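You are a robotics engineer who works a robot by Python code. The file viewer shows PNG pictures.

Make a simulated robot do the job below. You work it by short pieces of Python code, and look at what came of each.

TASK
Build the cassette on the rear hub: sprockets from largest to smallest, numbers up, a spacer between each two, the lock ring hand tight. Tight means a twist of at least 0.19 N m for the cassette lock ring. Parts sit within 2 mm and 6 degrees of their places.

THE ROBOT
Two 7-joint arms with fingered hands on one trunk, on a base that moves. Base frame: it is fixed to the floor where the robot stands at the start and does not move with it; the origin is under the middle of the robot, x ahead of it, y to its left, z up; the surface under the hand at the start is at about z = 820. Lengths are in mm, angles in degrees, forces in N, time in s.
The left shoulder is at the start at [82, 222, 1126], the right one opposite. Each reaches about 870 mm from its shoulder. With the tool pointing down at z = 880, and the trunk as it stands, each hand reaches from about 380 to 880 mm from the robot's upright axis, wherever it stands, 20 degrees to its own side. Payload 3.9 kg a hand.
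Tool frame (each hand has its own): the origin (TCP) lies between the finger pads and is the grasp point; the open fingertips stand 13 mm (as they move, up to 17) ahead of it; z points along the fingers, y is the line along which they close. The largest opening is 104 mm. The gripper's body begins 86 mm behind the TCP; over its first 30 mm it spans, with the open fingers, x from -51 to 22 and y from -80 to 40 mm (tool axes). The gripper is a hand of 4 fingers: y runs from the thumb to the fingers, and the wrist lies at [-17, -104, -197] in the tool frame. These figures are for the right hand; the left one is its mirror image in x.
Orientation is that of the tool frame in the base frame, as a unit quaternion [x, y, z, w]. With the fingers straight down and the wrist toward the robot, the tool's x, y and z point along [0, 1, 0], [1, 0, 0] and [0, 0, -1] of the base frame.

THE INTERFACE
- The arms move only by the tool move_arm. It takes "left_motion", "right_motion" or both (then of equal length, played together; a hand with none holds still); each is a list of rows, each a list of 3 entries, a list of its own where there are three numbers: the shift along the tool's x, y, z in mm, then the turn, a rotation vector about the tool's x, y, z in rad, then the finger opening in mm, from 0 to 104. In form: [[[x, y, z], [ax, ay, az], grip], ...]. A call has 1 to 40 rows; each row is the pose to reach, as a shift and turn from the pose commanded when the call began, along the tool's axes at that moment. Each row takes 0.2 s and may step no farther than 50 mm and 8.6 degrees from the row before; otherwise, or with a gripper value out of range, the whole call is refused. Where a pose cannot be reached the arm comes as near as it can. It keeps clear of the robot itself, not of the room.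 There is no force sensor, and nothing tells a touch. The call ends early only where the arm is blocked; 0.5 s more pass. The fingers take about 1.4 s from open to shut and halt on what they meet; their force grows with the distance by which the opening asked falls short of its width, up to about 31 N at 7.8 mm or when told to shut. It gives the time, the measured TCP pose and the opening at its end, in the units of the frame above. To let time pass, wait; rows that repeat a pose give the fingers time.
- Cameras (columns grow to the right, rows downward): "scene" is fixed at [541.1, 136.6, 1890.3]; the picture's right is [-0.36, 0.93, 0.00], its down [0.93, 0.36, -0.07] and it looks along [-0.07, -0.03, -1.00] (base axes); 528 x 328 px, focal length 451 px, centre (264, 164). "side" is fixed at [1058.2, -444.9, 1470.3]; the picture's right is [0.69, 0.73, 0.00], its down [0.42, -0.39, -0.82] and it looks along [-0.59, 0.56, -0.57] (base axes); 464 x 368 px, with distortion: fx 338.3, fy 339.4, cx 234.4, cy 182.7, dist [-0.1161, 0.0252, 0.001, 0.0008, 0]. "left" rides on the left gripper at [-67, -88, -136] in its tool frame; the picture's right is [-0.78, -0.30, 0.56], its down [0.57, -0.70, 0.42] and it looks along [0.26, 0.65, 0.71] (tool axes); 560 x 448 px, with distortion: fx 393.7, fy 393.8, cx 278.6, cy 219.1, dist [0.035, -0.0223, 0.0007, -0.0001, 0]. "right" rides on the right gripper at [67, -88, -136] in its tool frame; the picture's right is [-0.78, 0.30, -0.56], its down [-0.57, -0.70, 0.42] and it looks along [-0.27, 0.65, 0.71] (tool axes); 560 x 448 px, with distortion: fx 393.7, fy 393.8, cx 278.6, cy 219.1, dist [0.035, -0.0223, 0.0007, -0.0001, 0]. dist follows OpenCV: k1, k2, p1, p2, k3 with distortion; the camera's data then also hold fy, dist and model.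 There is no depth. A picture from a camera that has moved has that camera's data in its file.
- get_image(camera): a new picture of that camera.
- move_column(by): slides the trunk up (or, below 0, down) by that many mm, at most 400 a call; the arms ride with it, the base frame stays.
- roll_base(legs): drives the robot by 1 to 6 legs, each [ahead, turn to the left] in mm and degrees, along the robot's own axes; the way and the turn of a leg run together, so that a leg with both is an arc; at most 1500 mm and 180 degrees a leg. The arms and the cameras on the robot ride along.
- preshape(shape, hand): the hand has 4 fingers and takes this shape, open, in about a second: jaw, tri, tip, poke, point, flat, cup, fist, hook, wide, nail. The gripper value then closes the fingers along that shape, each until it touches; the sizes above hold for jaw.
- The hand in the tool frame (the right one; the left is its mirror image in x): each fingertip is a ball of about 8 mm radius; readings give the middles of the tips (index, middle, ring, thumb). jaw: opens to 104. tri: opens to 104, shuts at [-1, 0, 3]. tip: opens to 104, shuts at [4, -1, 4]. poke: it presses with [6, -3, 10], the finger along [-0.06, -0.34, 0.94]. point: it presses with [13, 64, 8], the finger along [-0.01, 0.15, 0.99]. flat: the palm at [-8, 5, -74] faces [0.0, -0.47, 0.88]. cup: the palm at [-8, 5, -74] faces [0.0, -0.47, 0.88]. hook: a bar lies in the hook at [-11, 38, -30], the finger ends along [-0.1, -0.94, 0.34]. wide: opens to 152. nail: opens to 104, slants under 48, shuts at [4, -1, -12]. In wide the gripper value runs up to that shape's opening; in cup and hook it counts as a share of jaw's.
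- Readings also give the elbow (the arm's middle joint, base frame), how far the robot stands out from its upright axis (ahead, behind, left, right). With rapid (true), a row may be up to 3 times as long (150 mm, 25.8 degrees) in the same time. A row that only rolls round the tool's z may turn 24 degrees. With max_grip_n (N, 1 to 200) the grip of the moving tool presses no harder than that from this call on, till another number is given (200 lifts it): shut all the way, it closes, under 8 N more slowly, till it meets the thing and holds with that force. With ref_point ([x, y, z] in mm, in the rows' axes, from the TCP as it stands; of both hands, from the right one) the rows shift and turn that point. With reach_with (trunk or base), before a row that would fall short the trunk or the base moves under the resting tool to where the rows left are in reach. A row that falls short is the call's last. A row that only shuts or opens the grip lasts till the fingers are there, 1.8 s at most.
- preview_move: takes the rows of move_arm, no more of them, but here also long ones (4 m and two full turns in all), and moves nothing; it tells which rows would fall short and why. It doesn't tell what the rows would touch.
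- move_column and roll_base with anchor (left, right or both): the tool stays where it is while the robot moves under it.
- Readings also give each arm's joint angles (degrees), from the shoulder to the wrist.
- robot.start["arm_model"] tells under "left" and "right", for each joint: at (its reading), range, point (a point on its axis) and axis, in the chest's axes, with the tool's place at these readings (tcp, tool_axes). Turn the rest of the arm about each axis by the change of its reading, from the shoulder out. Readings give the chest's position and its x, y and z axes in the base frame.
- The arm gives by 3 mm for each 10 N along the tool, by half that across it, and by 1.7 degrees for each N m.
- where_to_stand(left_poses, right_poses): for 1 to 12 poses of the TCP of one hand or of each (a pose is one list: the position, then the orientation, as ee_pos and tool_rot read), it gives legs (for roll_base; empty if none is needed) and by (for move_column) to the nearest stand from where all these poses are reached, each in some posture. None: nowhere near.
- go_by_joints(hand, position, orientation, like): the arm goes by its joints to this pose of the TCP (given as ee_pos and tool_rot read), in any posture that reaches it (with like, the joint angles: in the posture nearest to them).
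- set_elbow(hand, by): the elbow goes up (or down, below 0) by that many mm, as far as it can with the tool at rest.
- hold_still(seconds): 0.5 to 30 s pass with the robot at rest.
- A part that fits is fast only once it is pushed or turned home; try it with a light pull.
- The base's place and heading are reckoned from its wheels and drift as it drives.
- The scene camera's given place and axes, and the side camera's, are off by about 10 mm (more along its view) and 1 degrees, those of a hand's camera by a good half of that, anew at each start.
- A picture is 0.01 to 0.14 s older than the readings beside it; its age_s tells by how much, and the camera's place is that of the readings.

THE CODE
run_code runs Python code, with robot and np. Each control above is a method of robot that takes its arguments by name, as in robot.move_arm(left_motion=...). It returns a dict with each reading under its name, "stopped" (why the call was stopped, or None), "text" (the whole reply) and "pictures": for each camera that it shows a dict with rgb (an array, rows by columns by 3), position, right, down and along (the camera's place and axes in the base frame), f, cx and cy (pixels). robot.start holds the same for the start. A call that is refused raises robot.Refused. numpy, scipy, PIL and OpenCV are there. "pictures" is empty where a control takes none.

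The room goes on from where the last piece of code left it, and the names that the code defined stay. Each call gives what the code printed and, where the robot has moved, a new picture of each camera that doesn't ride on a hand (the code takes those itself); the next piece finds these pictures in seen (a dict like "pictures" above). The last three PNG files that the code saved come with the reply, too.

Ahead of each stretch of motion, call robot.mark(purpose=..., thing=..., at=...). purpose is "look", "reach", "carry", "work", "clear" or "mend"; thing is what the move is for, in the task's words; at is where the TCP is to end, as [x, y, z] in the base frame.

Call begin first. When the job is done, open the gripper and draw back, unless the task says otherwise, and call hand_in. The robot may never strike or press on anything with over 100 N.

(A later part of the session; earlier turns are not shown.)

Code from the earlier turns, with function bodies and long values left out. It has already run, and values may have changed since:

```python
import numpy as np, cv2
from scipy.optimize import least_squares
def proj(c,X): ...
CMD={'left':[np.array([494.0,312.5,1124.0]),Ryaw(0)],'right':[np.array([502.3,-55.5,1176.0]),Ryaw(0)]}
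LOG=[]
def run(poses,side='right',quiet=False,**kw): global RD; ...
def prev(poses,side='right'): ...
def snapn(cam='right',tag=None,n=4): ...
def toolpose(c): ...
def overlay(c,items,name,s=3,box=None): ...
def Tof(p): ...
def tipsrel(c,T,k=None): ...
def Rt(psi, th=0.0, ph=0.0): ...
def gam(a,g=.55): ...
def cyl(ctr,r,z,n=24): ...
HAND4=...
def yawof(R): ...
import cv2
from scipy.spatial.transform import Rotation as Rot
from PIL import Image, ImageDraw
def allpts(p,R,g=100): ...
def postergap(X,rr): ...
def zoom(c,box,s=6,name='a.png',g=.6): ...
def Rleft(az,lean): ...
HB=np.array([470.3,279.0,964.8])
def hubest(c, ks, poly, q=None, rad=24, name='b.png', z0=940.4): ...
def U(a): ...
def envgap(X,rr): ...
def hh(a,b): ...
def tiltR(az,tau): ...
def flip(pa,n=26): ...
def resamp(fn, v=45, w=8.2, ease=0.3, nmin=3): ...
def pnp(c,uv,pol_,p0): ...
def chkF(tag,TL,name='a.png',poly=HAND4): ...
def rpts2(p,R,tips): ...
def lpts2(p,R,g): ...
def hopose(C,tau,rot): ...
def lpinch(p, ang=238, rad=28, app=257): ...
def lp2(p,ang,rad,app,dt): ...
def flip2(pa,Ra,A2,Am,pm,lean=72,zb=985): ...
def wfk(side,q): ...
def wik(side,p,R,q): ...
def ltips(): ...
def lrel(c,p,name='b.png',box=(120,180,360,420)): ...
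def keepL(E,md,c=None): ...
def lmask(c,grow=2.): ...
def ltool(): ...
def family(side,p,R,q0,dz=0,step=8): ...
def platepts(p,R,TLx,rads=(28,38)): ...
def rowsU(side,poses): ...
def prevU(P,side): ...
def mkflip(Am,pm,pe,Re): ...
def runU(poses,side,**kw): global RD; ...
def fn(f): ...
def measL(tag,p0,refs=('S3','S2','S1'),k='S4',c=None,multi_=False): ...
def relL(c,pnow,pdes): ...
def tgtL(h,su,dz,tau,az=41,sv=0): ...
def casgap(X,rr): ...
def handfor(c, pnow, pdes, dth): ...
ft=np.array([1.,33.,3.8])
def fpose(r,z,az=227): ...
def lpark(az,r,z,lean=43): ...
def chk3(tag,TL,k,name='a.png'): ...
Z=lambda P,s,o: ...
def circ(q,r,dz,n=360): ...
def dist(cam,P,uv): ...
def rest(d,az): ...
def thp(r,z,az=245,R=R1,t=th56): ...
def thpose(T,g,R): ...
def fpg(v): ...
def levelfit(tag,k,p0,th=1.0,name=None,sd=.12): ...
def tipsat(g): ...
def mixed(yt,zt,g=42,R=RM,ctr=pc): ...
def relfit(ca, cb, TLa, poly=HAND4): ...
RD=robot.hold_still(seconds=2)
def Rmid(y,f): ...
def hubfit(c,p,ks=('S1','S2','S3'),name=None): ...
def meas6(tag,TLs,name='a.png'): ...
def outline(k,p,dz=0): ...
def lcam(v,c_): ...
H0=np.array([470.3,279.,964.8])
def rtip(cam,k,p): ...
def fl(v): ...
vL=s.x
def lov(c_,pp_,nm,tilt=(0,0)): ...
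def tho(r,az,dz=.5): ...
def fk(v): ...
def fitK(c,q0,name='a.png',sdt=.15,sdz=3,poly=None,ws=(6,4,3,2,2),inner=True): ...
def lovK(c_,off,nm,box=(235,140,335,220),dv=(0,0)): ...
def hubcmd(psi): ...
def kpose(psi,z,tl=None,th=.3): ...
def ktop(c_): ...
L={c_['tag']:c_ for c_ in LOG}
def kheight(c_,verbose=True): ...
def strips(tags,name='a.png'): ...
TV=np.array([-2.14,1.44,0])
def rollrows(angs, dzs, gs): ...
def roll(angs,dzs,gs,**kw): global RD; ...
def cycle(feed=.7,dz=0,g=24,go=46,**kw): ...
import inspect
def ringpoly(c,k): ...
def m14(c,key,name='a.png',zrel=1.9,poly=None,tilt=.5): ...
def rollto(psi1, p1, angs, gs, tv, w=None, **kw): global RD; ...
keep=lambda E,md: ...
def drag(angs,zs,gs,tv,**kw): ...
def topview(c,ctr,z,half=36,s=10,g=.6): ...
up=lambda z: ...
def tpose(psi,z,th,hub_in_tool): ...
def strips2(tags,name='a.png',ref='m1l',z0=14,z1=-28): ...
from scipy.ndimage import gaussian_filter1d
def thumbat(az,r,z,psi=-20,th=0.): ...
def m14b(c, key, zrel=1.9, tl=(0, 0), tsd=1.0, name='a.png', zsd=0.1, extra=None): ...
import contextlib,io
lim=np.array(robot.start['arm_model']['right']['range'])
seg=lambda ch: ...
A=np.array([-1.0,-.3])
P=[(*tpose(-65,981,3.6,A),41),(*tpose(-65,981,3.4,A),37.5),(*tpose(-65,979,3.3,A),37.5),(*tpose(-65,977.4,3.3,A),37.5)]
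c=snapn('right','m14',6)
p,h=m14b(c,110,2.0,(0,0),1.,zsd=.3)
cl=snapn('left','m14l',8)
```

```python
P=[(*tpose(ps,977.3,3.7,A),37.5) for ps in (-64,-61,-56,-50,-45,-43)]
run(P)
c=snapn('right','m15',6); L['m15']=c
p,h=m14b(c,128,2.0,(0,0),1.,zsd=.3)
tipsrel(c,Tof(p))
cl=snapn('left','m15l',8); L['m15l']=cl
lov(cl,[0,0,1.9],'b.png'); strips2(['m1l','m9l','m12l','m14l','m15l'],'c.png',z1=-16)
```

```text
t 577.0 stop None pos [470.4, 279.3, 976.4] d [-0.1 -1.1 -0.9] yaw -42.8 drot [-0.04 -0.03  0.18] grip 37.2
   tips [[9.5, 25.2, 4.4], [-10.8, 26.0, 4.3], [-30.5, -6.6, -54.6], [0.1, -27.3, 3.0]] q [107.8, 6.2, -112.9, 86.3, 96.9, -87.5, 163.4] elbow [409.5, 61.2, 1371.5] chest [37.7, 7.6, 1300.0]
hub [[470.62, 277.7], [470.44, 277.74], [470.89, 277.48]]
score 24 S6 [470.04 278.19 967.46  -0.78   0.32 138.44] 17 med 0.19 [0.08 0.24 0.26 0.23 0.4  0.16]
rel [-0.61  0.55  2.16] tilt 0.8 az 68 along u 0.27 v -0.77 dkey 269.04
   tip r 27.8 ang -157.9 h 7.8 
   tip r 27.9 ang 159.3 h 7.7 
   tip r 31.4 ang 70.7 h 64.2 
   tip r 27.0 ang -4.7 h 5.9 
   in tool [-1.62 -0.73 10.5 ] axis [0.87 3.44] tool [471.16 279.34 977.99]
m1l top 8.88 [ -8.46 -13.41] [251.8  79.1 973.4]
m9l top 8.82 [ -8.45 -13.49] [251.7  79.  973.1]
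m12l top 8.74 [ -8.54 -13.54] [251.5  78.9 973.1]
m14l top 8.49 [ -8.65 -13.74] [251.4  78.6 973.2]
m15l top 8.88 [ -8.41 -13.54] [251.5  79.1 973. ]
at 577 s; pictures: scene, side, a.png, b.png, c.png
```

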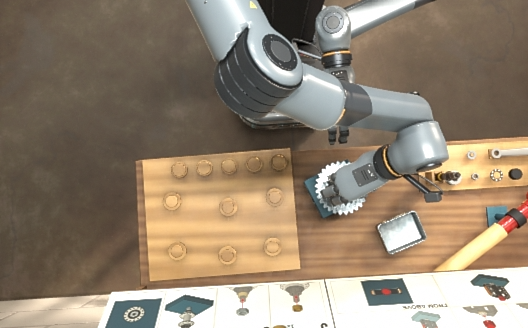

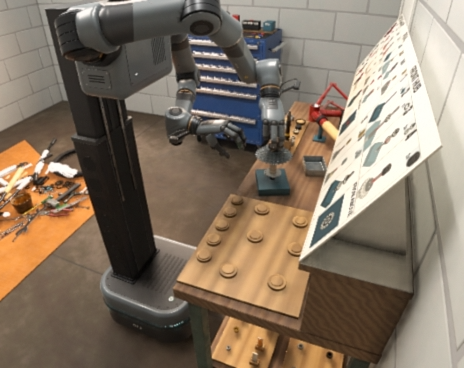

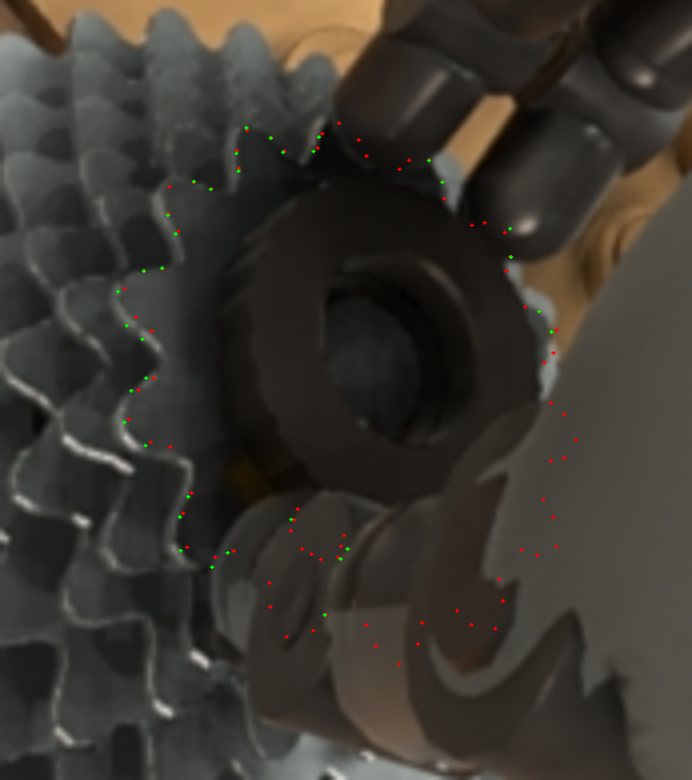

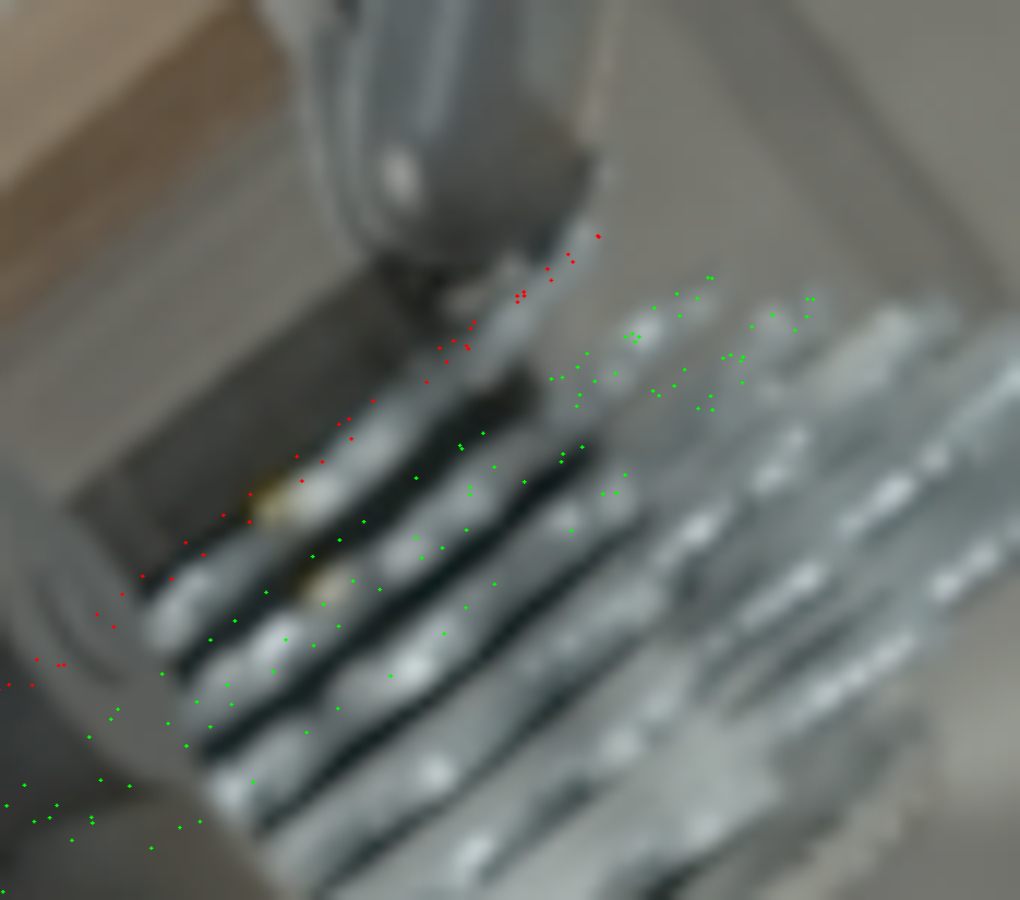

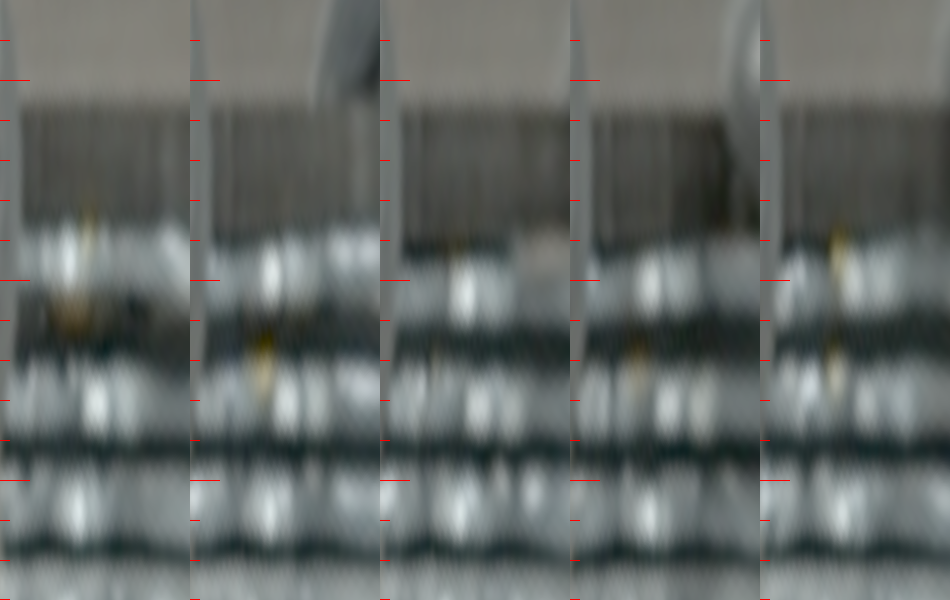

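```python
def strips3(tags,name='a.png',z0=10,z1=-16,s0=-12,s1=36,sc=14,cols=3):
    # edge-on view, rectified on the plane through the hub axis; each picture with its own camera unless the arm has not moved
    S=[]; zs=np.arange(z0,z1,-1/sc); ss=np.arange(s0,s1,1/sc)
    X=H0+ss[None,:,None]*U(312)+zs[:,None,None]*np.array([0,0,1.])
    for t in tags:
        c_=L[t] if t in L else [x for x in LOG if x['tag']==t][-1]
        ref=L['m1l'] if np.linalg.norm(np.array(c_['position'])-L['m1l']['position'])<1.5 else c_
        uv=proj(lcam(vL,ref),X.reshape(-1,3)).reshape(len(zs),len(ss),2).astype(np.float32)
        im=cv2.remap(gam(c_['rgb'],.55),uv[...,0],uv[...,1],cv2.INTER_CUBIC).copy()
        for z_ in (-.3,-5.3): im[int(round((z0-z_)*sc)),::6]=(255,0,0)
        cv2.putText(im,t+('' if ref is L['m1l'] else ' own'),(5,20),0,.7,(255,255,0),2); S.append(im)
    while len(S)%cols: S.append(S[0]*0)
    Image.fromarray(np.vstack([np.hstack(S[i:i+cols]) for i in range(0,len(S),cols)])).save(name)
strips3(['zl46','zl48','zl52','zm4','zm6','zm8','m1l','m4l','m6l'],'a.png',sc=12)
strips3(['m3l','m5l','m8l','m9l','m11l','m12l','m13l','m14l','m15l'],'b.png',sc=12)
```

```text
at 577 s; pictures: a.png, b.png
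```

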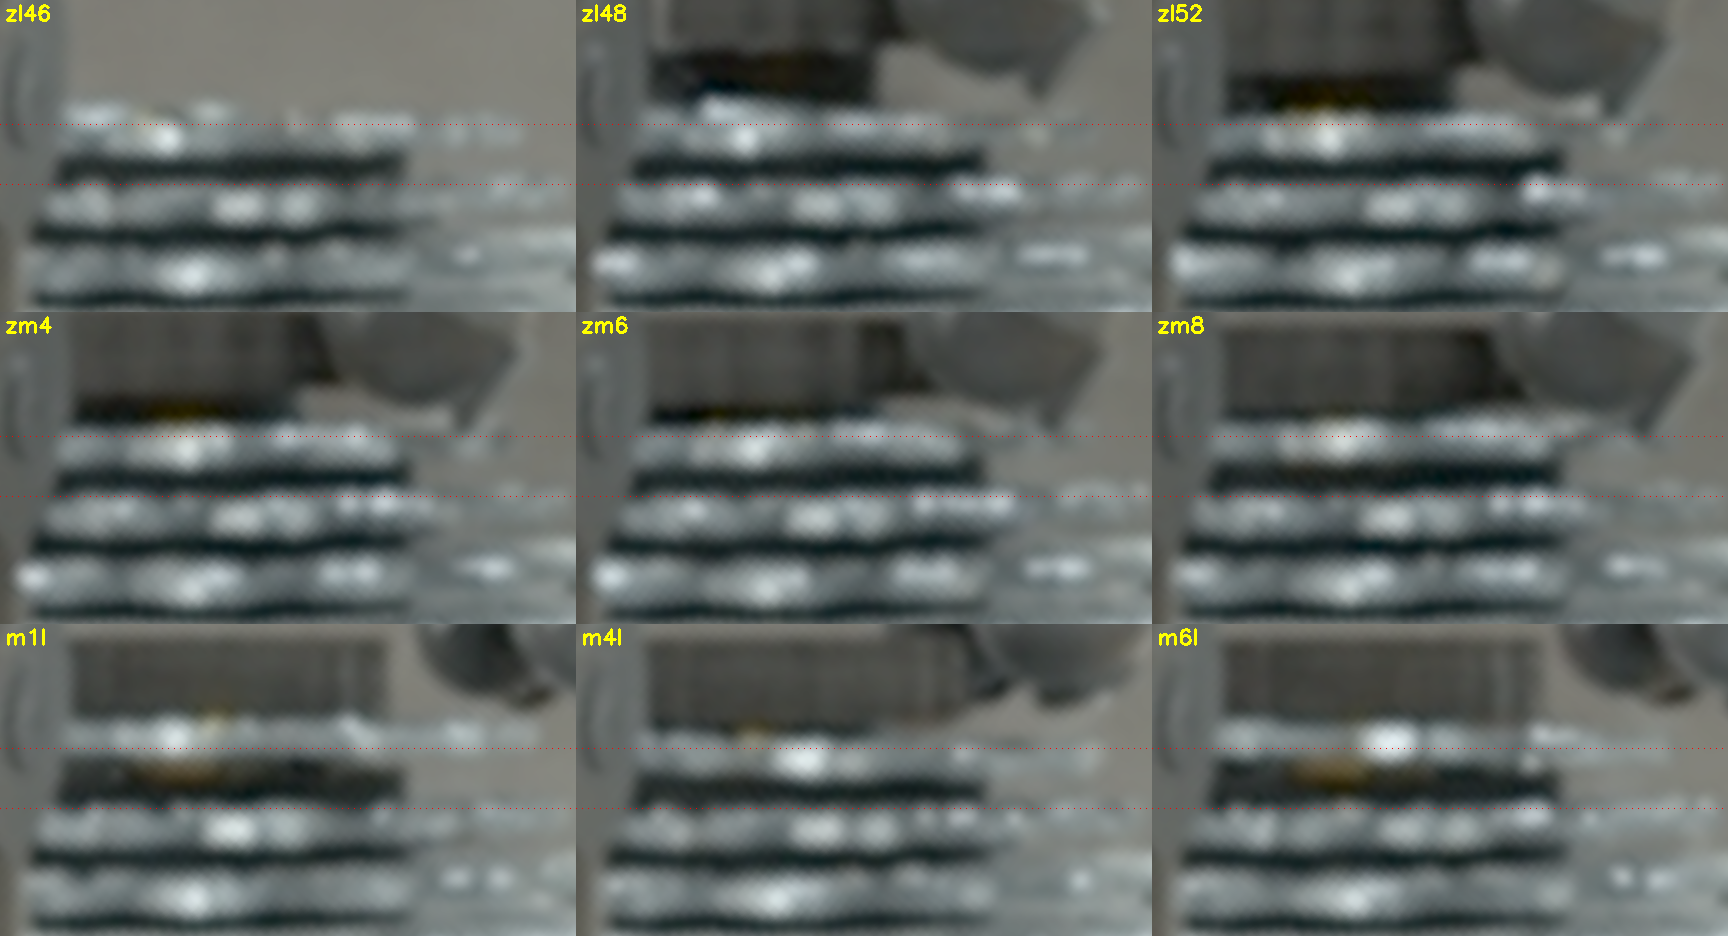

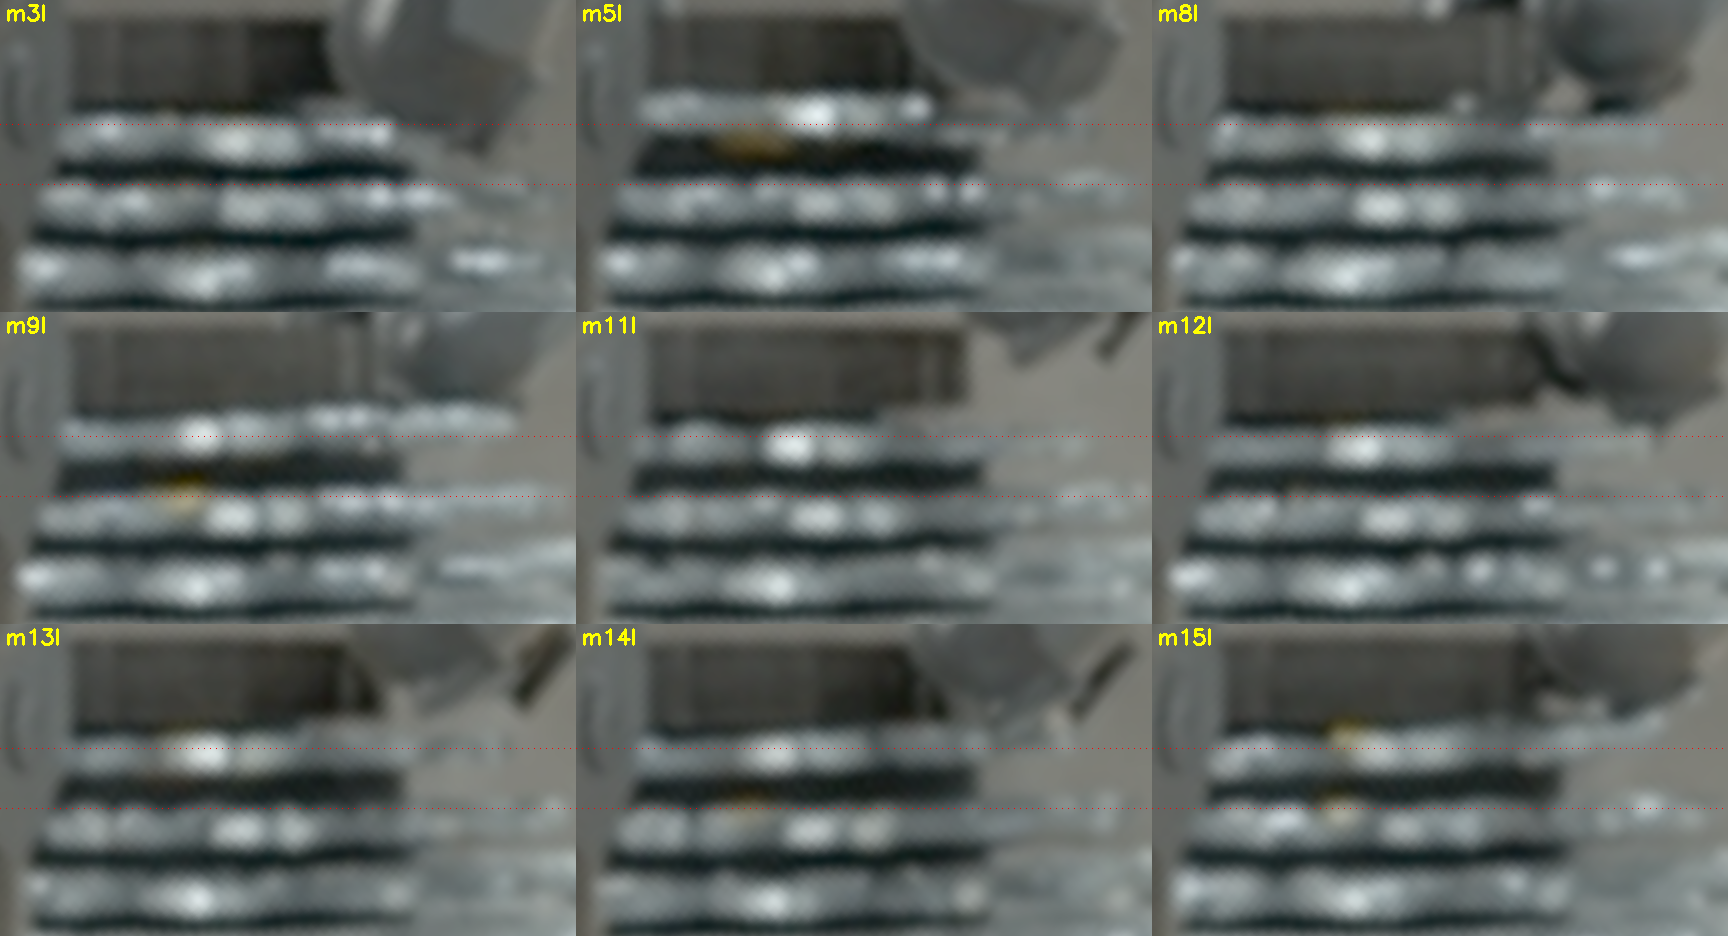

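```python
cl=L['m15l']; cam=lcam(vL,cl); cc=dict(cl); cc['rgb']=gam(cl['rgb'],.6)
overlay(cc,[(proj(cam,cyl(H0,30.3,H0[2]+1,36)),(255,0,0))],'a.png',2,(0,0,560,448))
print(RD['left_fingertips'],RD['left_grip_width'],RD['left_ee_pos'])
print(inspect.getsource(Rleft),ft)
```

```text
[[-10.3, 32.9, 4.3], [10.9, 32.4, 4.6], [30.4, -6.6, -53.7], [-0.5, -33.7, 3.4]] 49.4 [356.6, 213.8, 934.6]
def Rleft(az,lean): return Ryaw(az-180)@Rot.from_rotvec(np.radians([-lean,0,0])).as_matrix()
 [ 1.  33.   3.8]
at 577 s; pictures: a.png
```

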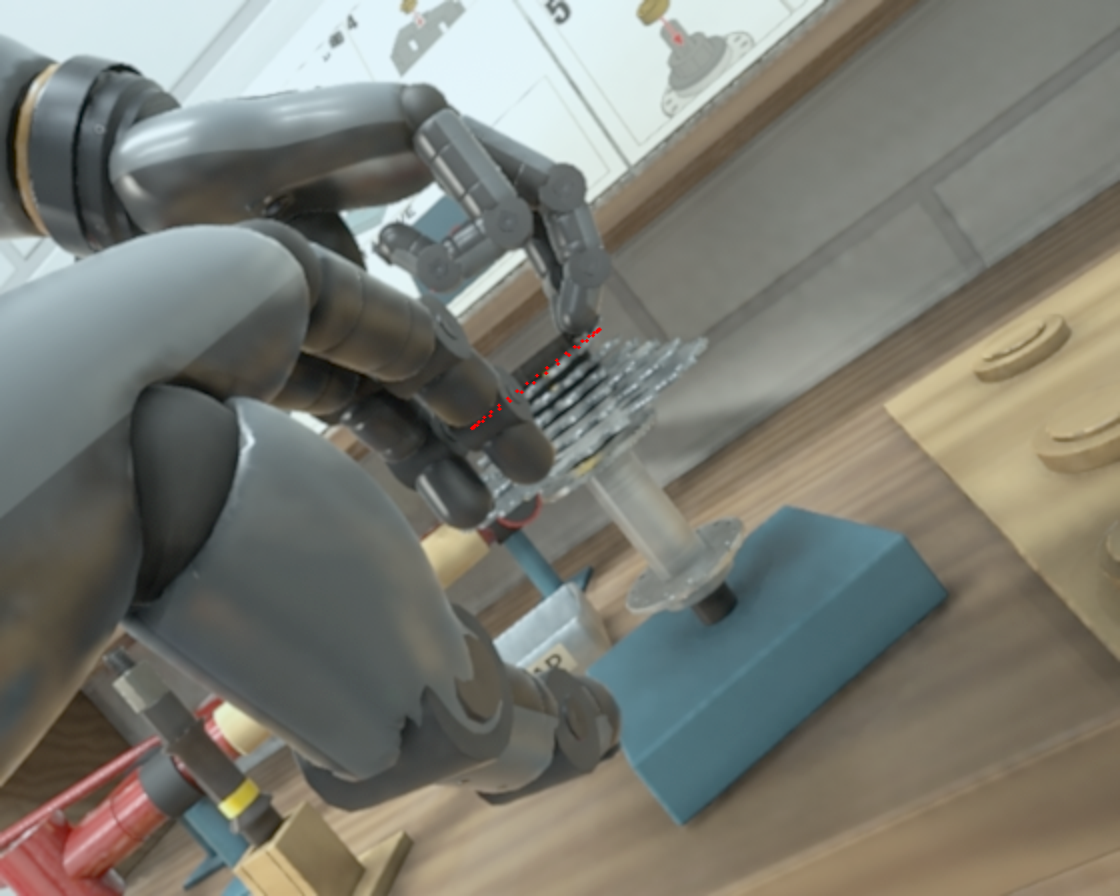

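```python
pl_,Rl=CMD['left']; cp=pl_+Rl@np.array([-67,-88,-136.])
P=[]
for a in (3,7,9):
    Q=Rot.from_rotvec([0,0,np.radians(a)]).as_matrix(); P.append((cp+Q@(pl_-cp),Q@Rl,50))
print(P[-1][0],prev(P,'left'))
robot.mark(purpose='look',thing='14T sprocket',at=[float(x) for x in P[-1][0].round()])
run(P,'left')
cl=snapn('left','n0',8); L['n0']=cl
def edge(tags,name='a.png',z0=14,z1=-14,s0=-40,s1=40,sc=16,dz=0,ds=0):
    S=[]; zs=np.arange(z0,z1,-1/sc); ss=np.arange(s0,s1,1/sc)
    X=H0+(ss[None,:,None]+ds)*U(312)+(zs[:,None,None]+dz)*np.array([0,0,1.]); uv=proj(lcam(vL,L['n0']),X.reshape(-1,3)).reshape(len(zs),len(ss),2).astype(np.float32)
    for t in tags:
        im=cv2.remap(gam(L[t]['rgb'],.55),uv[...,0],uv[...,1],cv2.INTER_CUBIC).copy()
        for z_ in (-.3,-5.3): im[int(round((z0-z_)*sc)),::6]=(255,0,0)
        cv2.putText(im,t,(5,20),0,.7,(255,255,0),2); S.append(im)
    Image.fromarray(np.vstack(S)).save(name)
edge(['n0'])
```

```text
[334.07475604 229.50348214 932.27319818] every row is in reach
left fingertips at the last pose, as now bent (base frame): [[361.0, 237.0, 952.0], [348.0, 253.0, 952.0], [282.0, 226.0, 968.0], [316.0, 214.0, 907.0]]
t 578.1 stop None pos [334.3, 228.6, 931.8] d [ 0.2 -0.9 -0.5] yaw 38.3 drot [-0.21 -0.02  0.18] grip 49.4
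   tips [[-10.3, 32.9, 4.3], [10.9, 32.4, 4.6], [30.4, -6.6, -53.7], [-0.5, -33.7, 3.4]] q [-10.0, 33.0, -69.7, 112.6, -79.7, -80.2, 100.5] elbow [-93.0, 343.9, 1044.6] chest [37.4, 7.7, 1300.0]
at 578 s; pictures: scene, side, a.png
```

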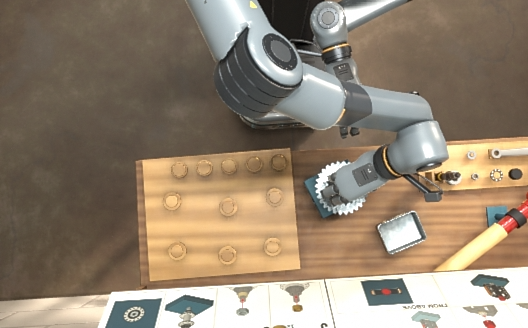

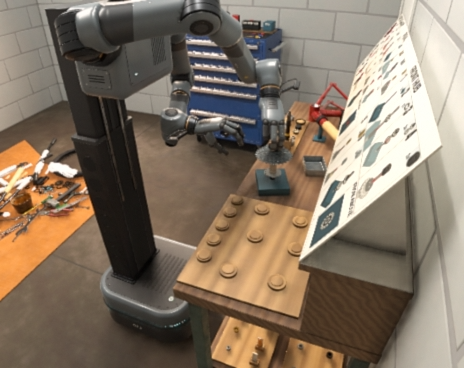

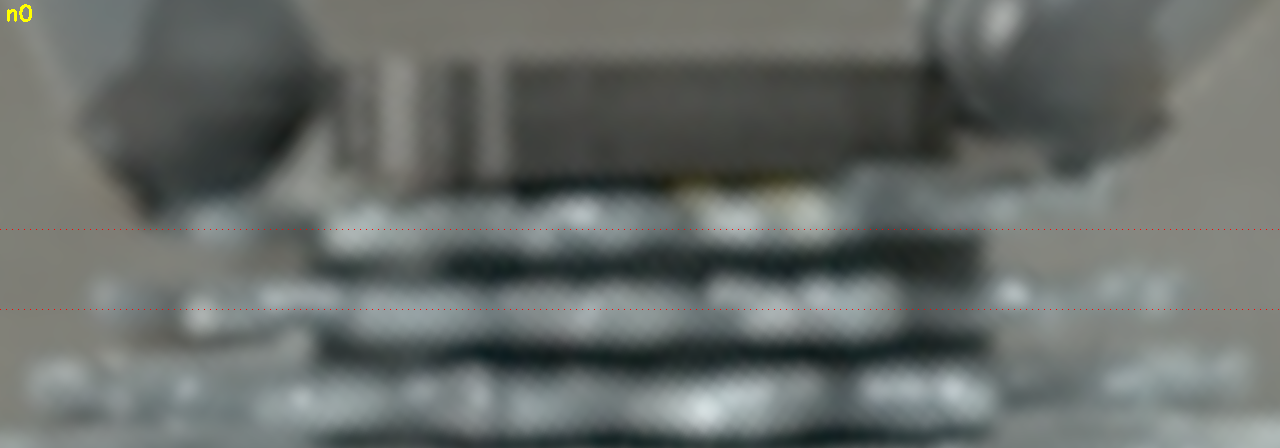

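```python
robot.mark(purpose='mend',thing='14T sprocket',at=[470,280,982])
run([(*tpose(-45,979.5,3.4,A),37.5),(*tpose(-45,983,3.,A),37.5)])
cl=snapn('left','n1',10); L['n1']=cl
edge(['n0','n1'])
c=snapn('right','m16',6); L['m16']=c
zoom(c,(160,210,360,420),6,'b.png',.5)
```

```text
t 578.9 stop None pos [470.3, 279.6, 983.2] d [-0.4 -0.7  0.2] yaw -45.1 drot [-0.17  0.18 -0.08] grip 36.8
   tips [[9.5, 25.2, 4.4], [-11.4, 27.1, 4.0], [-30.5, -6.6, -54.6], [0.4, -26.0, 3.2]] q [107.7, 6.7, -111.9, 85.6, 98.3, -88.5, 163.8] elbow [413.0, 57.5, 1372.9] chest [37.7, 7.4, 1300.0]
at 579 s; pictures: scene, side, a.png, b.png
```

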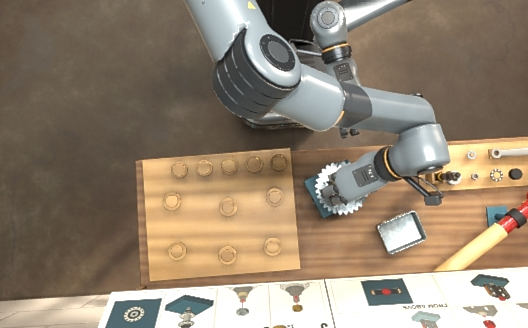

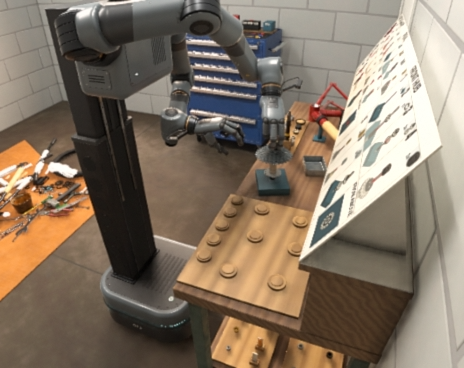

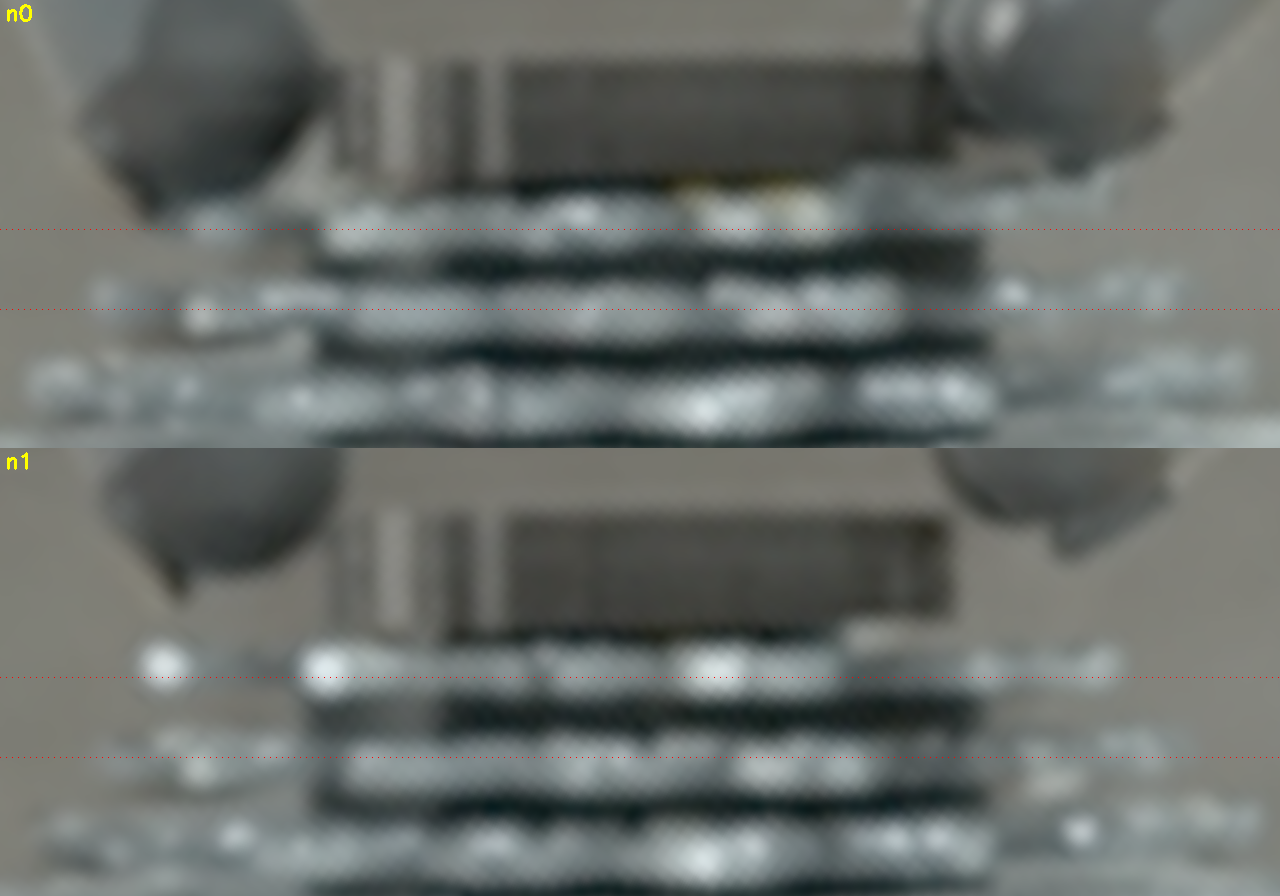

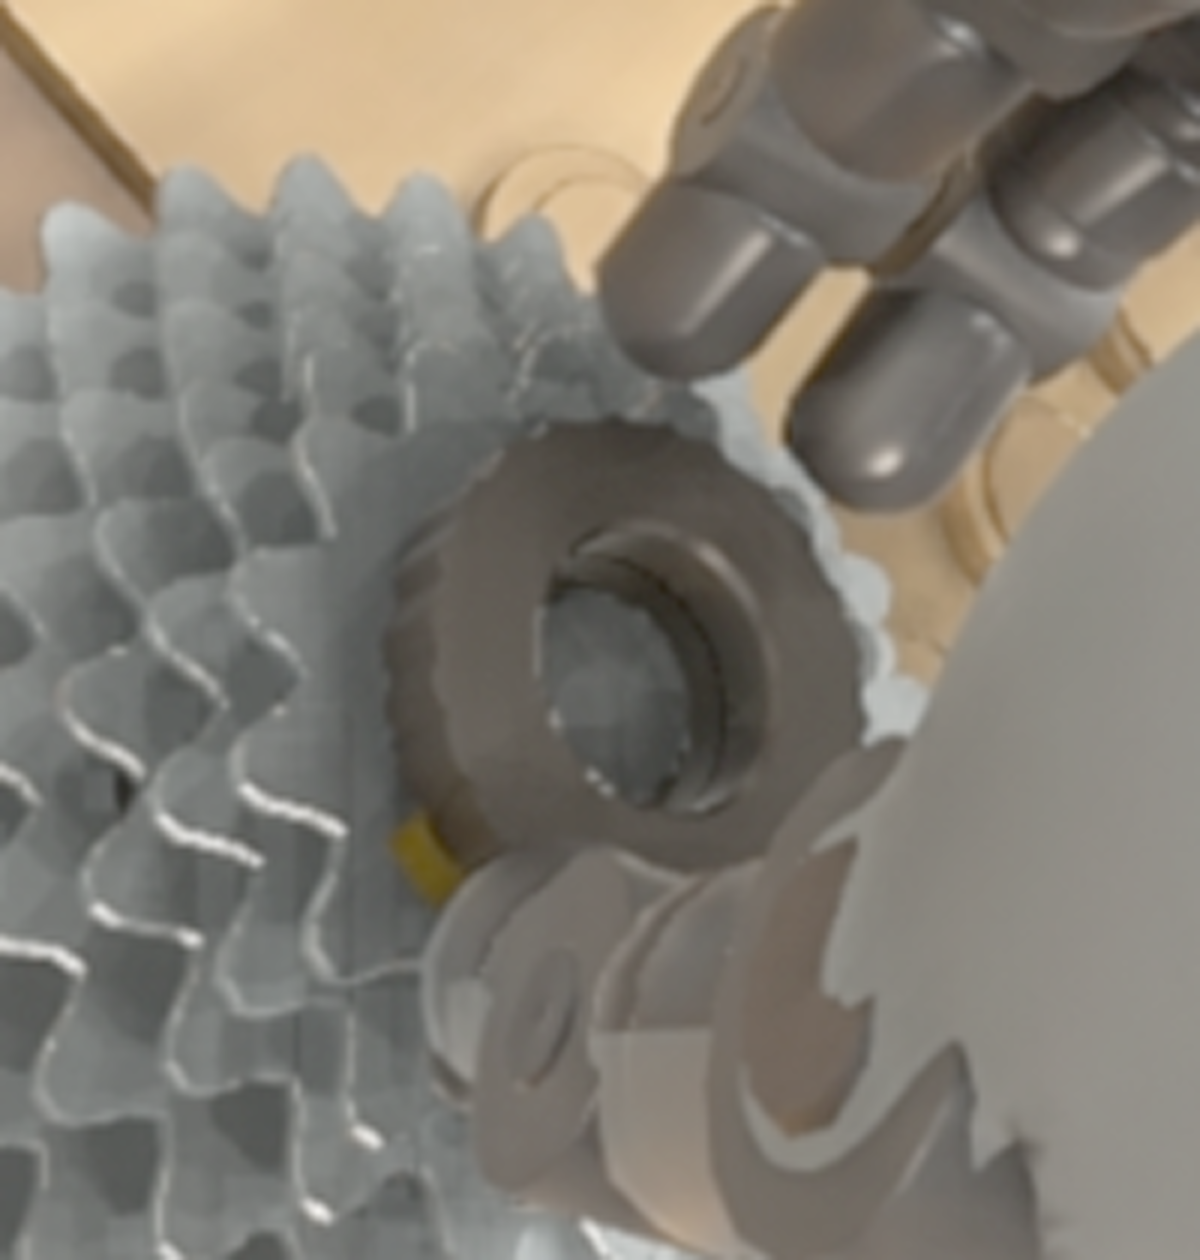

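```python
q=np.array(L['m3']['rd']['right_joint angles'],float)
tl_,Rl_,lpts=wfk('left',np.array(RD['left_joint angles'],float)); LS=seg(np.vstack([lpts,tl_]))
for ps in range(110,165,10):
    p,R=kpose(ps,979,None,0); q0=q.copy()
    def f(x):
        pp,RR,_=wfk('right',x); return np.r_[pp-p,np.degrees(Rot.from_matrix(RR@R.T).as_rotvec())*5,(x-q0)*.01]
    q=least_squares(f,np.clip(q,lim[:,0]+1.1,lim[:,1]-1.1),bounds=(lim[:,0]+1,lim[:,1]-1)).x; pp,RR,pts=wfk('right',q); RS=seg(np.vstack([pts,pp]))
    print(ps,q.round(),'err %.1f'%np.linalg.norm(pp-p),'elbow',pts[3].round(),'wrist',pts[5].round(),'to left arm %.0f'%np.linalg.norm(RS[:,None]-LS[None],axis=2).min(),'poster %.0f %.0f'%(postergap(*allpts(p,R,41)),postergap(RS,np.full(len(RS),55))))
# hub axis in the tool frame against the commanded pose, over yaw
for t in ('m1','m2','m4','m5','m6','m8','m10','m11','m12','m13','m14','m15','m16','m3','m0'):
    c_=L[t]
    with contextlib.redirect_stdout(io.StringIO()): h,o=hubest(c_,['S1','S2','S3'],HAND4,np.r_[HB[:2],HB[2]+1.9,0,0,0],rad=32,name=None)
    tp,tR=toolpose(c_); l=tR.T@(h-tp); p0,R0=c_['cmd']['right']; w=p0+R0@l; ps=yawof(R0)
    print(t,round(ps),w.round(2),(w[:2]-hubcmd(ps)[:2]).round(2))
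```

```text
110 [ 104.   38. -130.   95.    3.   16.   89.] err 0.0 elbow [ 488.  -85. 1394.] wrist [ 520.  184. 1175.] to left arm 150 poster 124 116
120 [ 103.   36. -129.   90.    2.   25.   83.] err 0.0 elbow [ 488.  -78. 1387.] wrist [ 535.  194. 1175.] to left arm 150 poster 105 100
130 [ 102.   34. -129.   85.   -0.   34.   78.] err 0.0 elbow [ 487.  -68. 1379.] wrist [ 549.  207. 1175.] to left arm 150 poster 88 83
140 [ 101.   31. -128.   79.   -2.   43.   72.] err 0.0 elbow [ 484.  -55. 1371.] wrist [ 560.  222. 1175.] to left arm 150 poster 71 66
150 [ 100.   28. -128.   73.   -3.   52.   66.] err 0.0 elbow [ 480.  -41. 1363.] wrist [ 568.  238. 1175.] to left arm 151 poster 57 52
160 [  99.   24. -129.   66.   -5.   60.   60.] err 0.0 elbow [ 474.  -25. 1354.] wrist [ 573.  256. 1175.] to left arm 151 poster 45 40
m1 -24 [468.98 279.36 966.18] [-1.07  0.17]
m2 -24 [469.64 278.99 965.33] [-0.42 -0.21]
m4 -24 [470.49 280.43 966.87] [0.44 1.23]
m5 90 [467.9  279.08 963.42] [-1.23  0.67]
m6 -24 [470.52 278.74 966.04] [ 0.46 -0.46]
m8 -15 [469.79 279.26 965.49] [-0.19  0.13]
m10 -9 [469.8  279.48 965.76] [-0.14  0.39]
m11 -64 [470.15 278.74 966.2 ] [-0.23 -0.73]
m12 -39 [469.96 279.06 965.43] [-0.21 -0.24]
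m13 -65 [470.44 278.82 965.27] [ 0.05 -0.66]
m14 -65 [470.14 278.85 964.92] [-0.25 -0.63]
m15 -43 [469.96 278.99 965.09] [-0.25 -0.34]
m16 -45 [469.77 279.55 966.17] [-0.45  0.2 ]
m3 106 [469.98 277.73 960.96] [ 0.98 -0.57]
m0 106 [469.18 278.21 964.28] [ 0.18 -0.09]
at 579 s; pictures: none, as the robot has not moved
```

```python
robot.mark(purpose='mend',thing='lock ring',at=[469,277,979])
p0,R0=kpose(-45,979.2,None,0)
run([(np.r_[p0[:2],981.5],Rt(-45,1),44),(p0,R0,44),(p0,R0,24)],max_grip_n=10)
p1,R1=kpose(140,979.5,None,0)
lng=np.array([5,16,32,51,71,92,113,134,153,169,180,185.])
rollto(140,p1,lng,[24]*12,TV,np.r_[.5,[.5]*10,1.])
cl=snapn('left','n2',8); L['n2']=cl
edge(['n1','n2'])
```

```text
t 580.5 stop None pos [470.5, 280.8, 979.6] d [ 0.2 -0.6  0.4] yaw -45.1 drot [-0.17 -0.19 -0.08] grip 33.2
   tips [[9.3, 24.8, 3.9], [-11.1, 24.5, 3.4], [-30.0, -6.5, -55.2], [0.4, -26.0, 3.2]] q [107.1, 8.6, -111.5, 87.1, 97.7, -86.2, 164.1] elbow [420.8, 52.0, 1370.3] chest [37.9, 7.4, 1300.0]
shift [-0.69 -0.2  -0.3 ]
t 583.4 stop None pos [467.3, 274.9, 983.3] d [-1.6 -1.1  3.8] yaw 140.6 drot [ 0.41 -0.06  0.57] grip 28.4
   tips [[8.0, 18.6, 3.0], [-10.3, 22.5, 3.1], [-29.6, -4.2, -62.8], [0.2, -18.2, 0.5]] q [101.1, 32.3, -127.9, 79.8, -2.6, 43.3, 71.8] elbow [483.5, -58.4, 1371.6] chest [36.4, 8.2, 1298.2]
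at 583 s; pictures: scene, side, a.png
```

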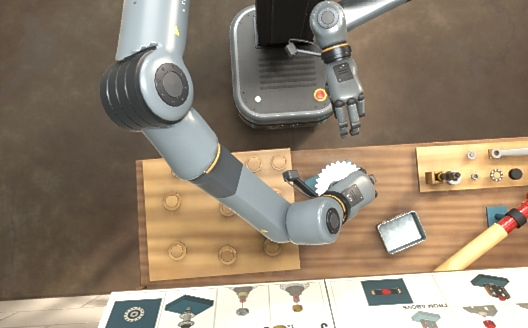

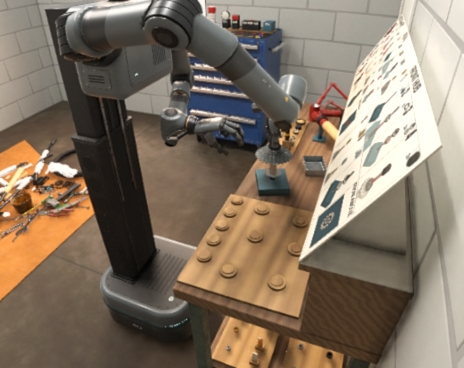

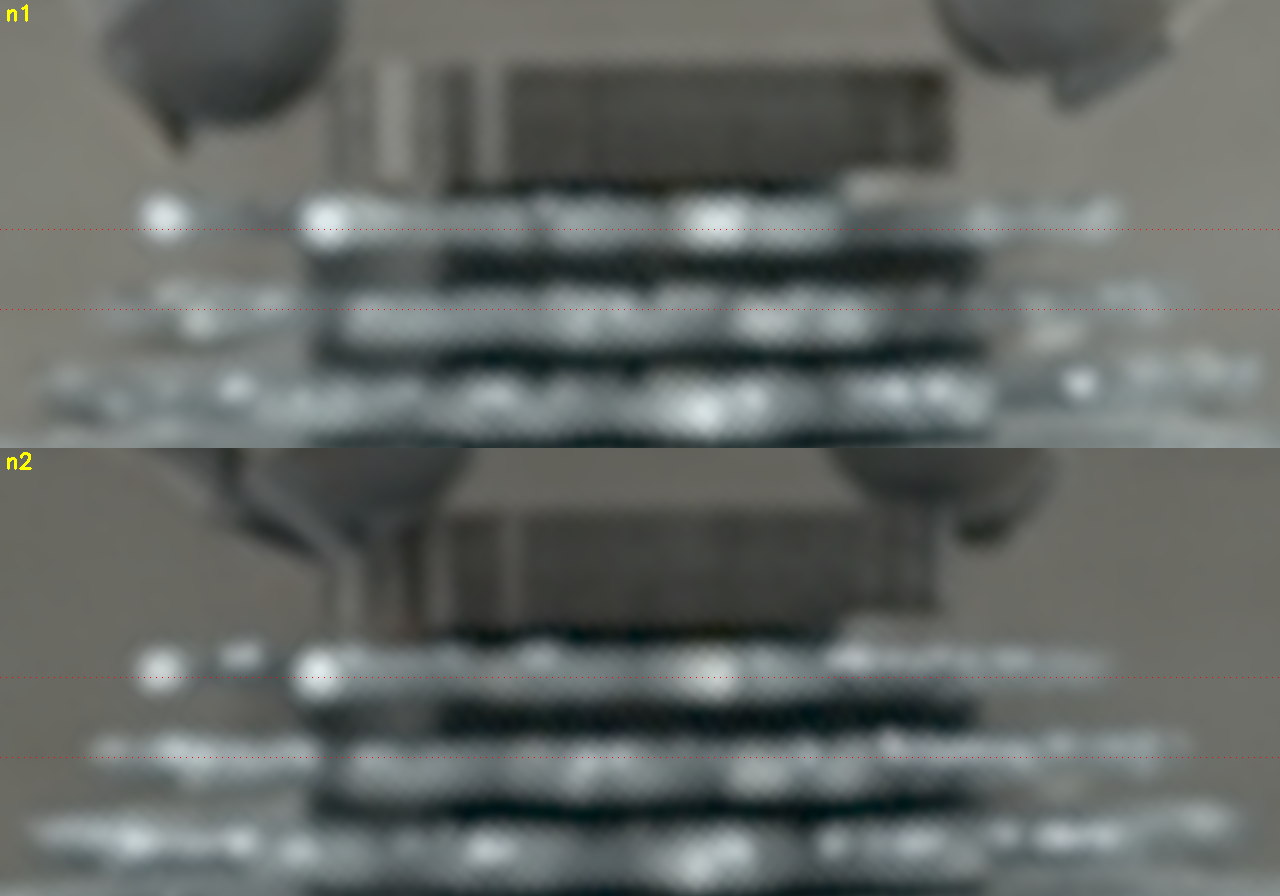

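```python
robot.mark(purpose='mend',thing='14T sprocket',at=[470,280,977])
A=np.array([-1.0,0.])
p1,R1=tpose(-48,984.5,0,A)
angs=-np.r_[0,4,14,30,50,72,94,116,138,157,172,183,188.]; w=np.r_[1,np.ones(12)]
rollto(-48,p1,angs,[32,44]+[43]*11,TV,w)
cl=snapn('left','n3',8); L['n3']=cl
edge(['n1','n3'])
def ringz(t):
    zs=np.arange(14,-16,-.05); ss=np.arange(-4,12,.25); X=H0+ss[None,:,None]*U(312)+zs[:,None,None]*np.array([0,0,1.])
    uv=proj(lcam(vL,L['n0']),X.reshape(-1,3)).reshape(len(zs),len(ss),2).astype(np.float32)
    pr=cv2.remap(L[t]['img'].mean(2).astype(np.float32),uv[...,0],uv[...,1],cv2.INTER_CUBIC).mean(1); g=-np.gradient(gaussian_filter1d(pr,4))
    mk=(zs>6)&(zs<13.5); i=np.argmax(np.where(mk,g,-9)); m2=np.abs(zs-zs[i])<.9; w=np.clip(g[m2]-.5*g[i],0,None); zt=(w*zs[m2]).sum()/w.sum(); b=[]
    for zc in (-8.2,-13.2):
        mk=np.abs(zs-zc)<1.8; w=np.clip(pr[mk].min()+12-pr[mk],0,None); b.append((w*zs[mk]).sum()/w.sum())
    print(t,'ring top %.2f'%zt,np.round(b,2),'over the stack %.2f'%(zt-np.mean(b)-10.95)); return zt-np.mean(b)-10.95
for t in ('n0','n1','n2','n3'): ringz(t)
```

```text
shift [-0.01 -1.59 -5.  ]
t 586.6 stop None pos [472.3, 279.2, 983.2] d [ 1.3 -0.8 -1.3] yaw -48.3 drot [ 0.32  0.12 -0.27] grip 43.3
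   tips [[8.5, 29.0, 4.4], [-10.7, 29.8, 4.0], [-29.5, -6.9, -53.0], [0.1, -29.7, 3.0]] q [107.1, 9.3, -110.3, 86.6, 99.3, -87.5, 165.5] elbow [419.2, 48.5, 1370.5] chest [37.9, 7.7, 1296.9]
n0 ring top 10.38 [ -8.2  -13.72] over the stack 10.39
n1 ring top 10.08 [ -8.46 -13.86] over the stack 10.29
n2 ring top 10.28 [ -8.72 -14.11] over the stack 10.74
n3 ring top 10.41 [ -8.59 -13.98] over the stack 10.74
at 587 s; pictures: scene, side, a.png
```

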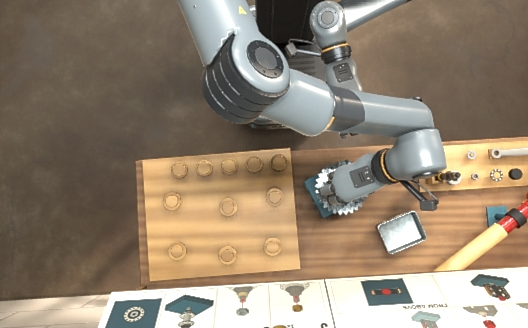

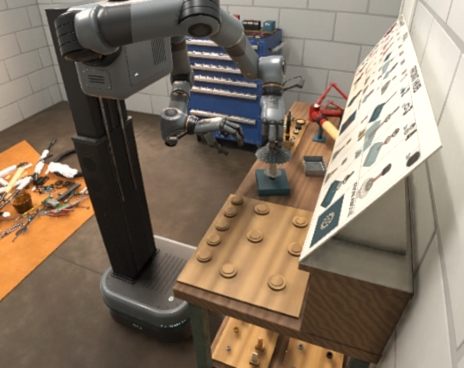

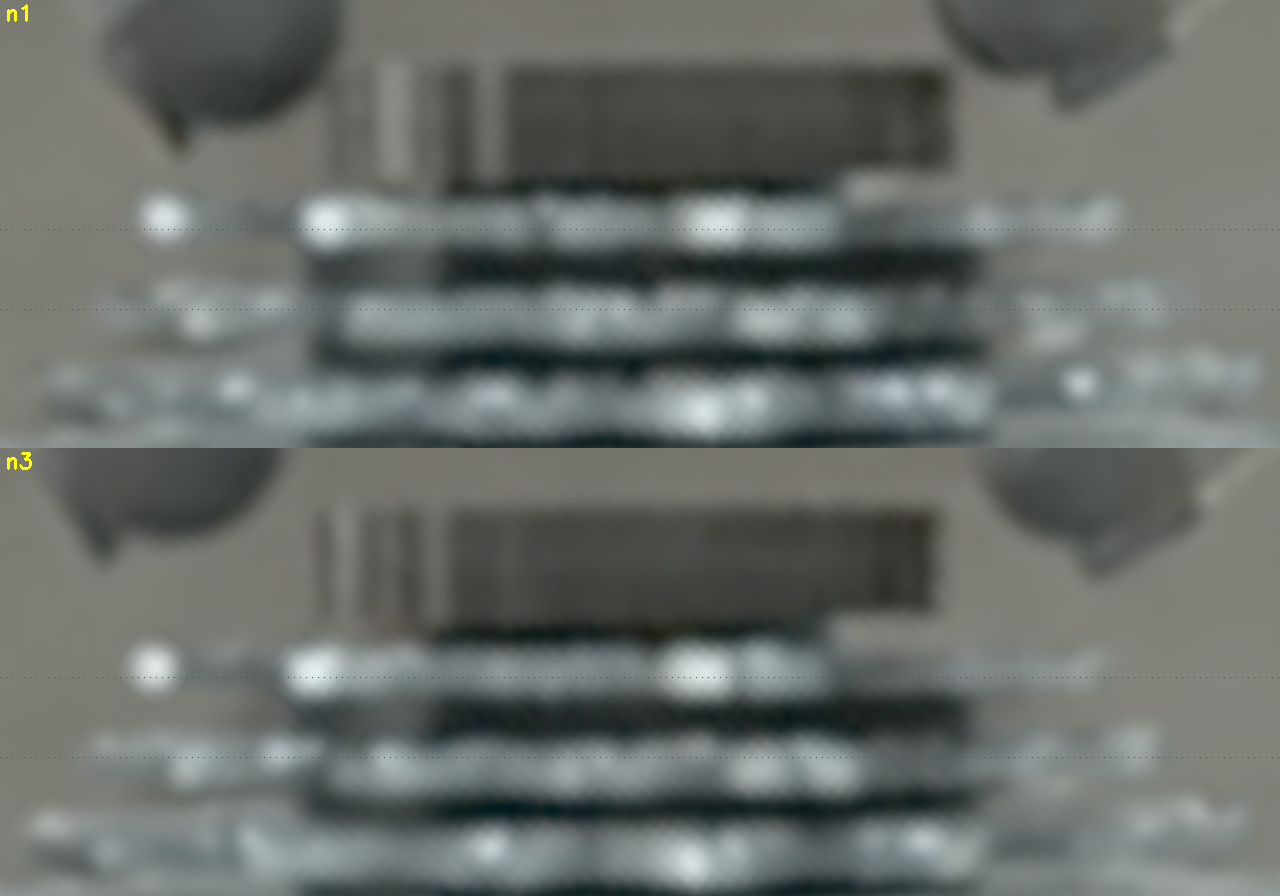

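```python
c=snapn('right','m17',6); L['m17']=c
def hubin(c_):
    with contextlib.redirect_stdout(io.StringIO()): h,o=hubest(c_,['S1','S2','S3'],HAND4,np.r_[HB[:2],HB[2]+1.9,0,0,0],rad=32,name=None)
    tp,tR=toolpose(c_); l=tR.T@(h-tp); p0,R0=c_['cmd']['right']; w=p0+R0@l; ps=yawof(R0)
    print(c_['tag'],'yaw',round(ps),'hub in cmd',w.round(2),'off',(w[:2]-hubcmd(ps)[:2]).round(2),'in tool',l.round(2)); return w
hubin(c)
P=[(*tpose(-50,981.5,3,A),43),(*tpose(-52,978.5,5.4,A),43),(*tpose(-52,976.8,5.4,A),43),(*tpose(-51,976.7,5.4,A),43),(*tpose(-48,976.7,5.4,A),43),(*tpose(-44,976.7,5.4,A),43)]
run(P)
cl=snapn('left','n4',8); L['n4']=cl
edge(['n3','n4'])
c=snapn('right','m18',6); L['m18']=c
p,h=m14b(c,112,2.0,(-2,-2),1.5,zsd=.3,name='b.png')
```

```text
m17 yaw -48 hub in cmd [470.65 280.11 966.92] off [0.4  0.75] in tool [-0.2  -0.29 17.58]
t 588.1 stop None pos [470.3, 280.5, 977.3] d [ 0.2 -0.3  0.6] yaw -44.3 drot [ 0.12 -0.16 -0.26] grip 41.7
   tips [[8.5, 29.0, 4.4], [-10.7, 29.8, 4.0], [-29.5, -6.9, -53.0], [1.1, -29.9, 2.0]] q [107.1, 5.0, -112.3, 84.4, 97.0, -90.3, 164.2] elbow [408.1, 63.4, 1363.0] chest [37.6, 8.2, 1296.9]
hub [[471.49, 278.38], [470.45, 278.37], [472.16, 277.56]]
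score 29 S6 [471.29 279.42 967.3   -3.78  -2.25 113.07] 26 med 0.42 [0.07 0.21 0.26 0.33 0.33 0.15]
rel [-0.08  1.32  2.  ] tilt 4.4 az 121 along u 1.17 v 0.60 dkey 243.67
at 588 s; pictures: scene, side, a.png, b.png
```

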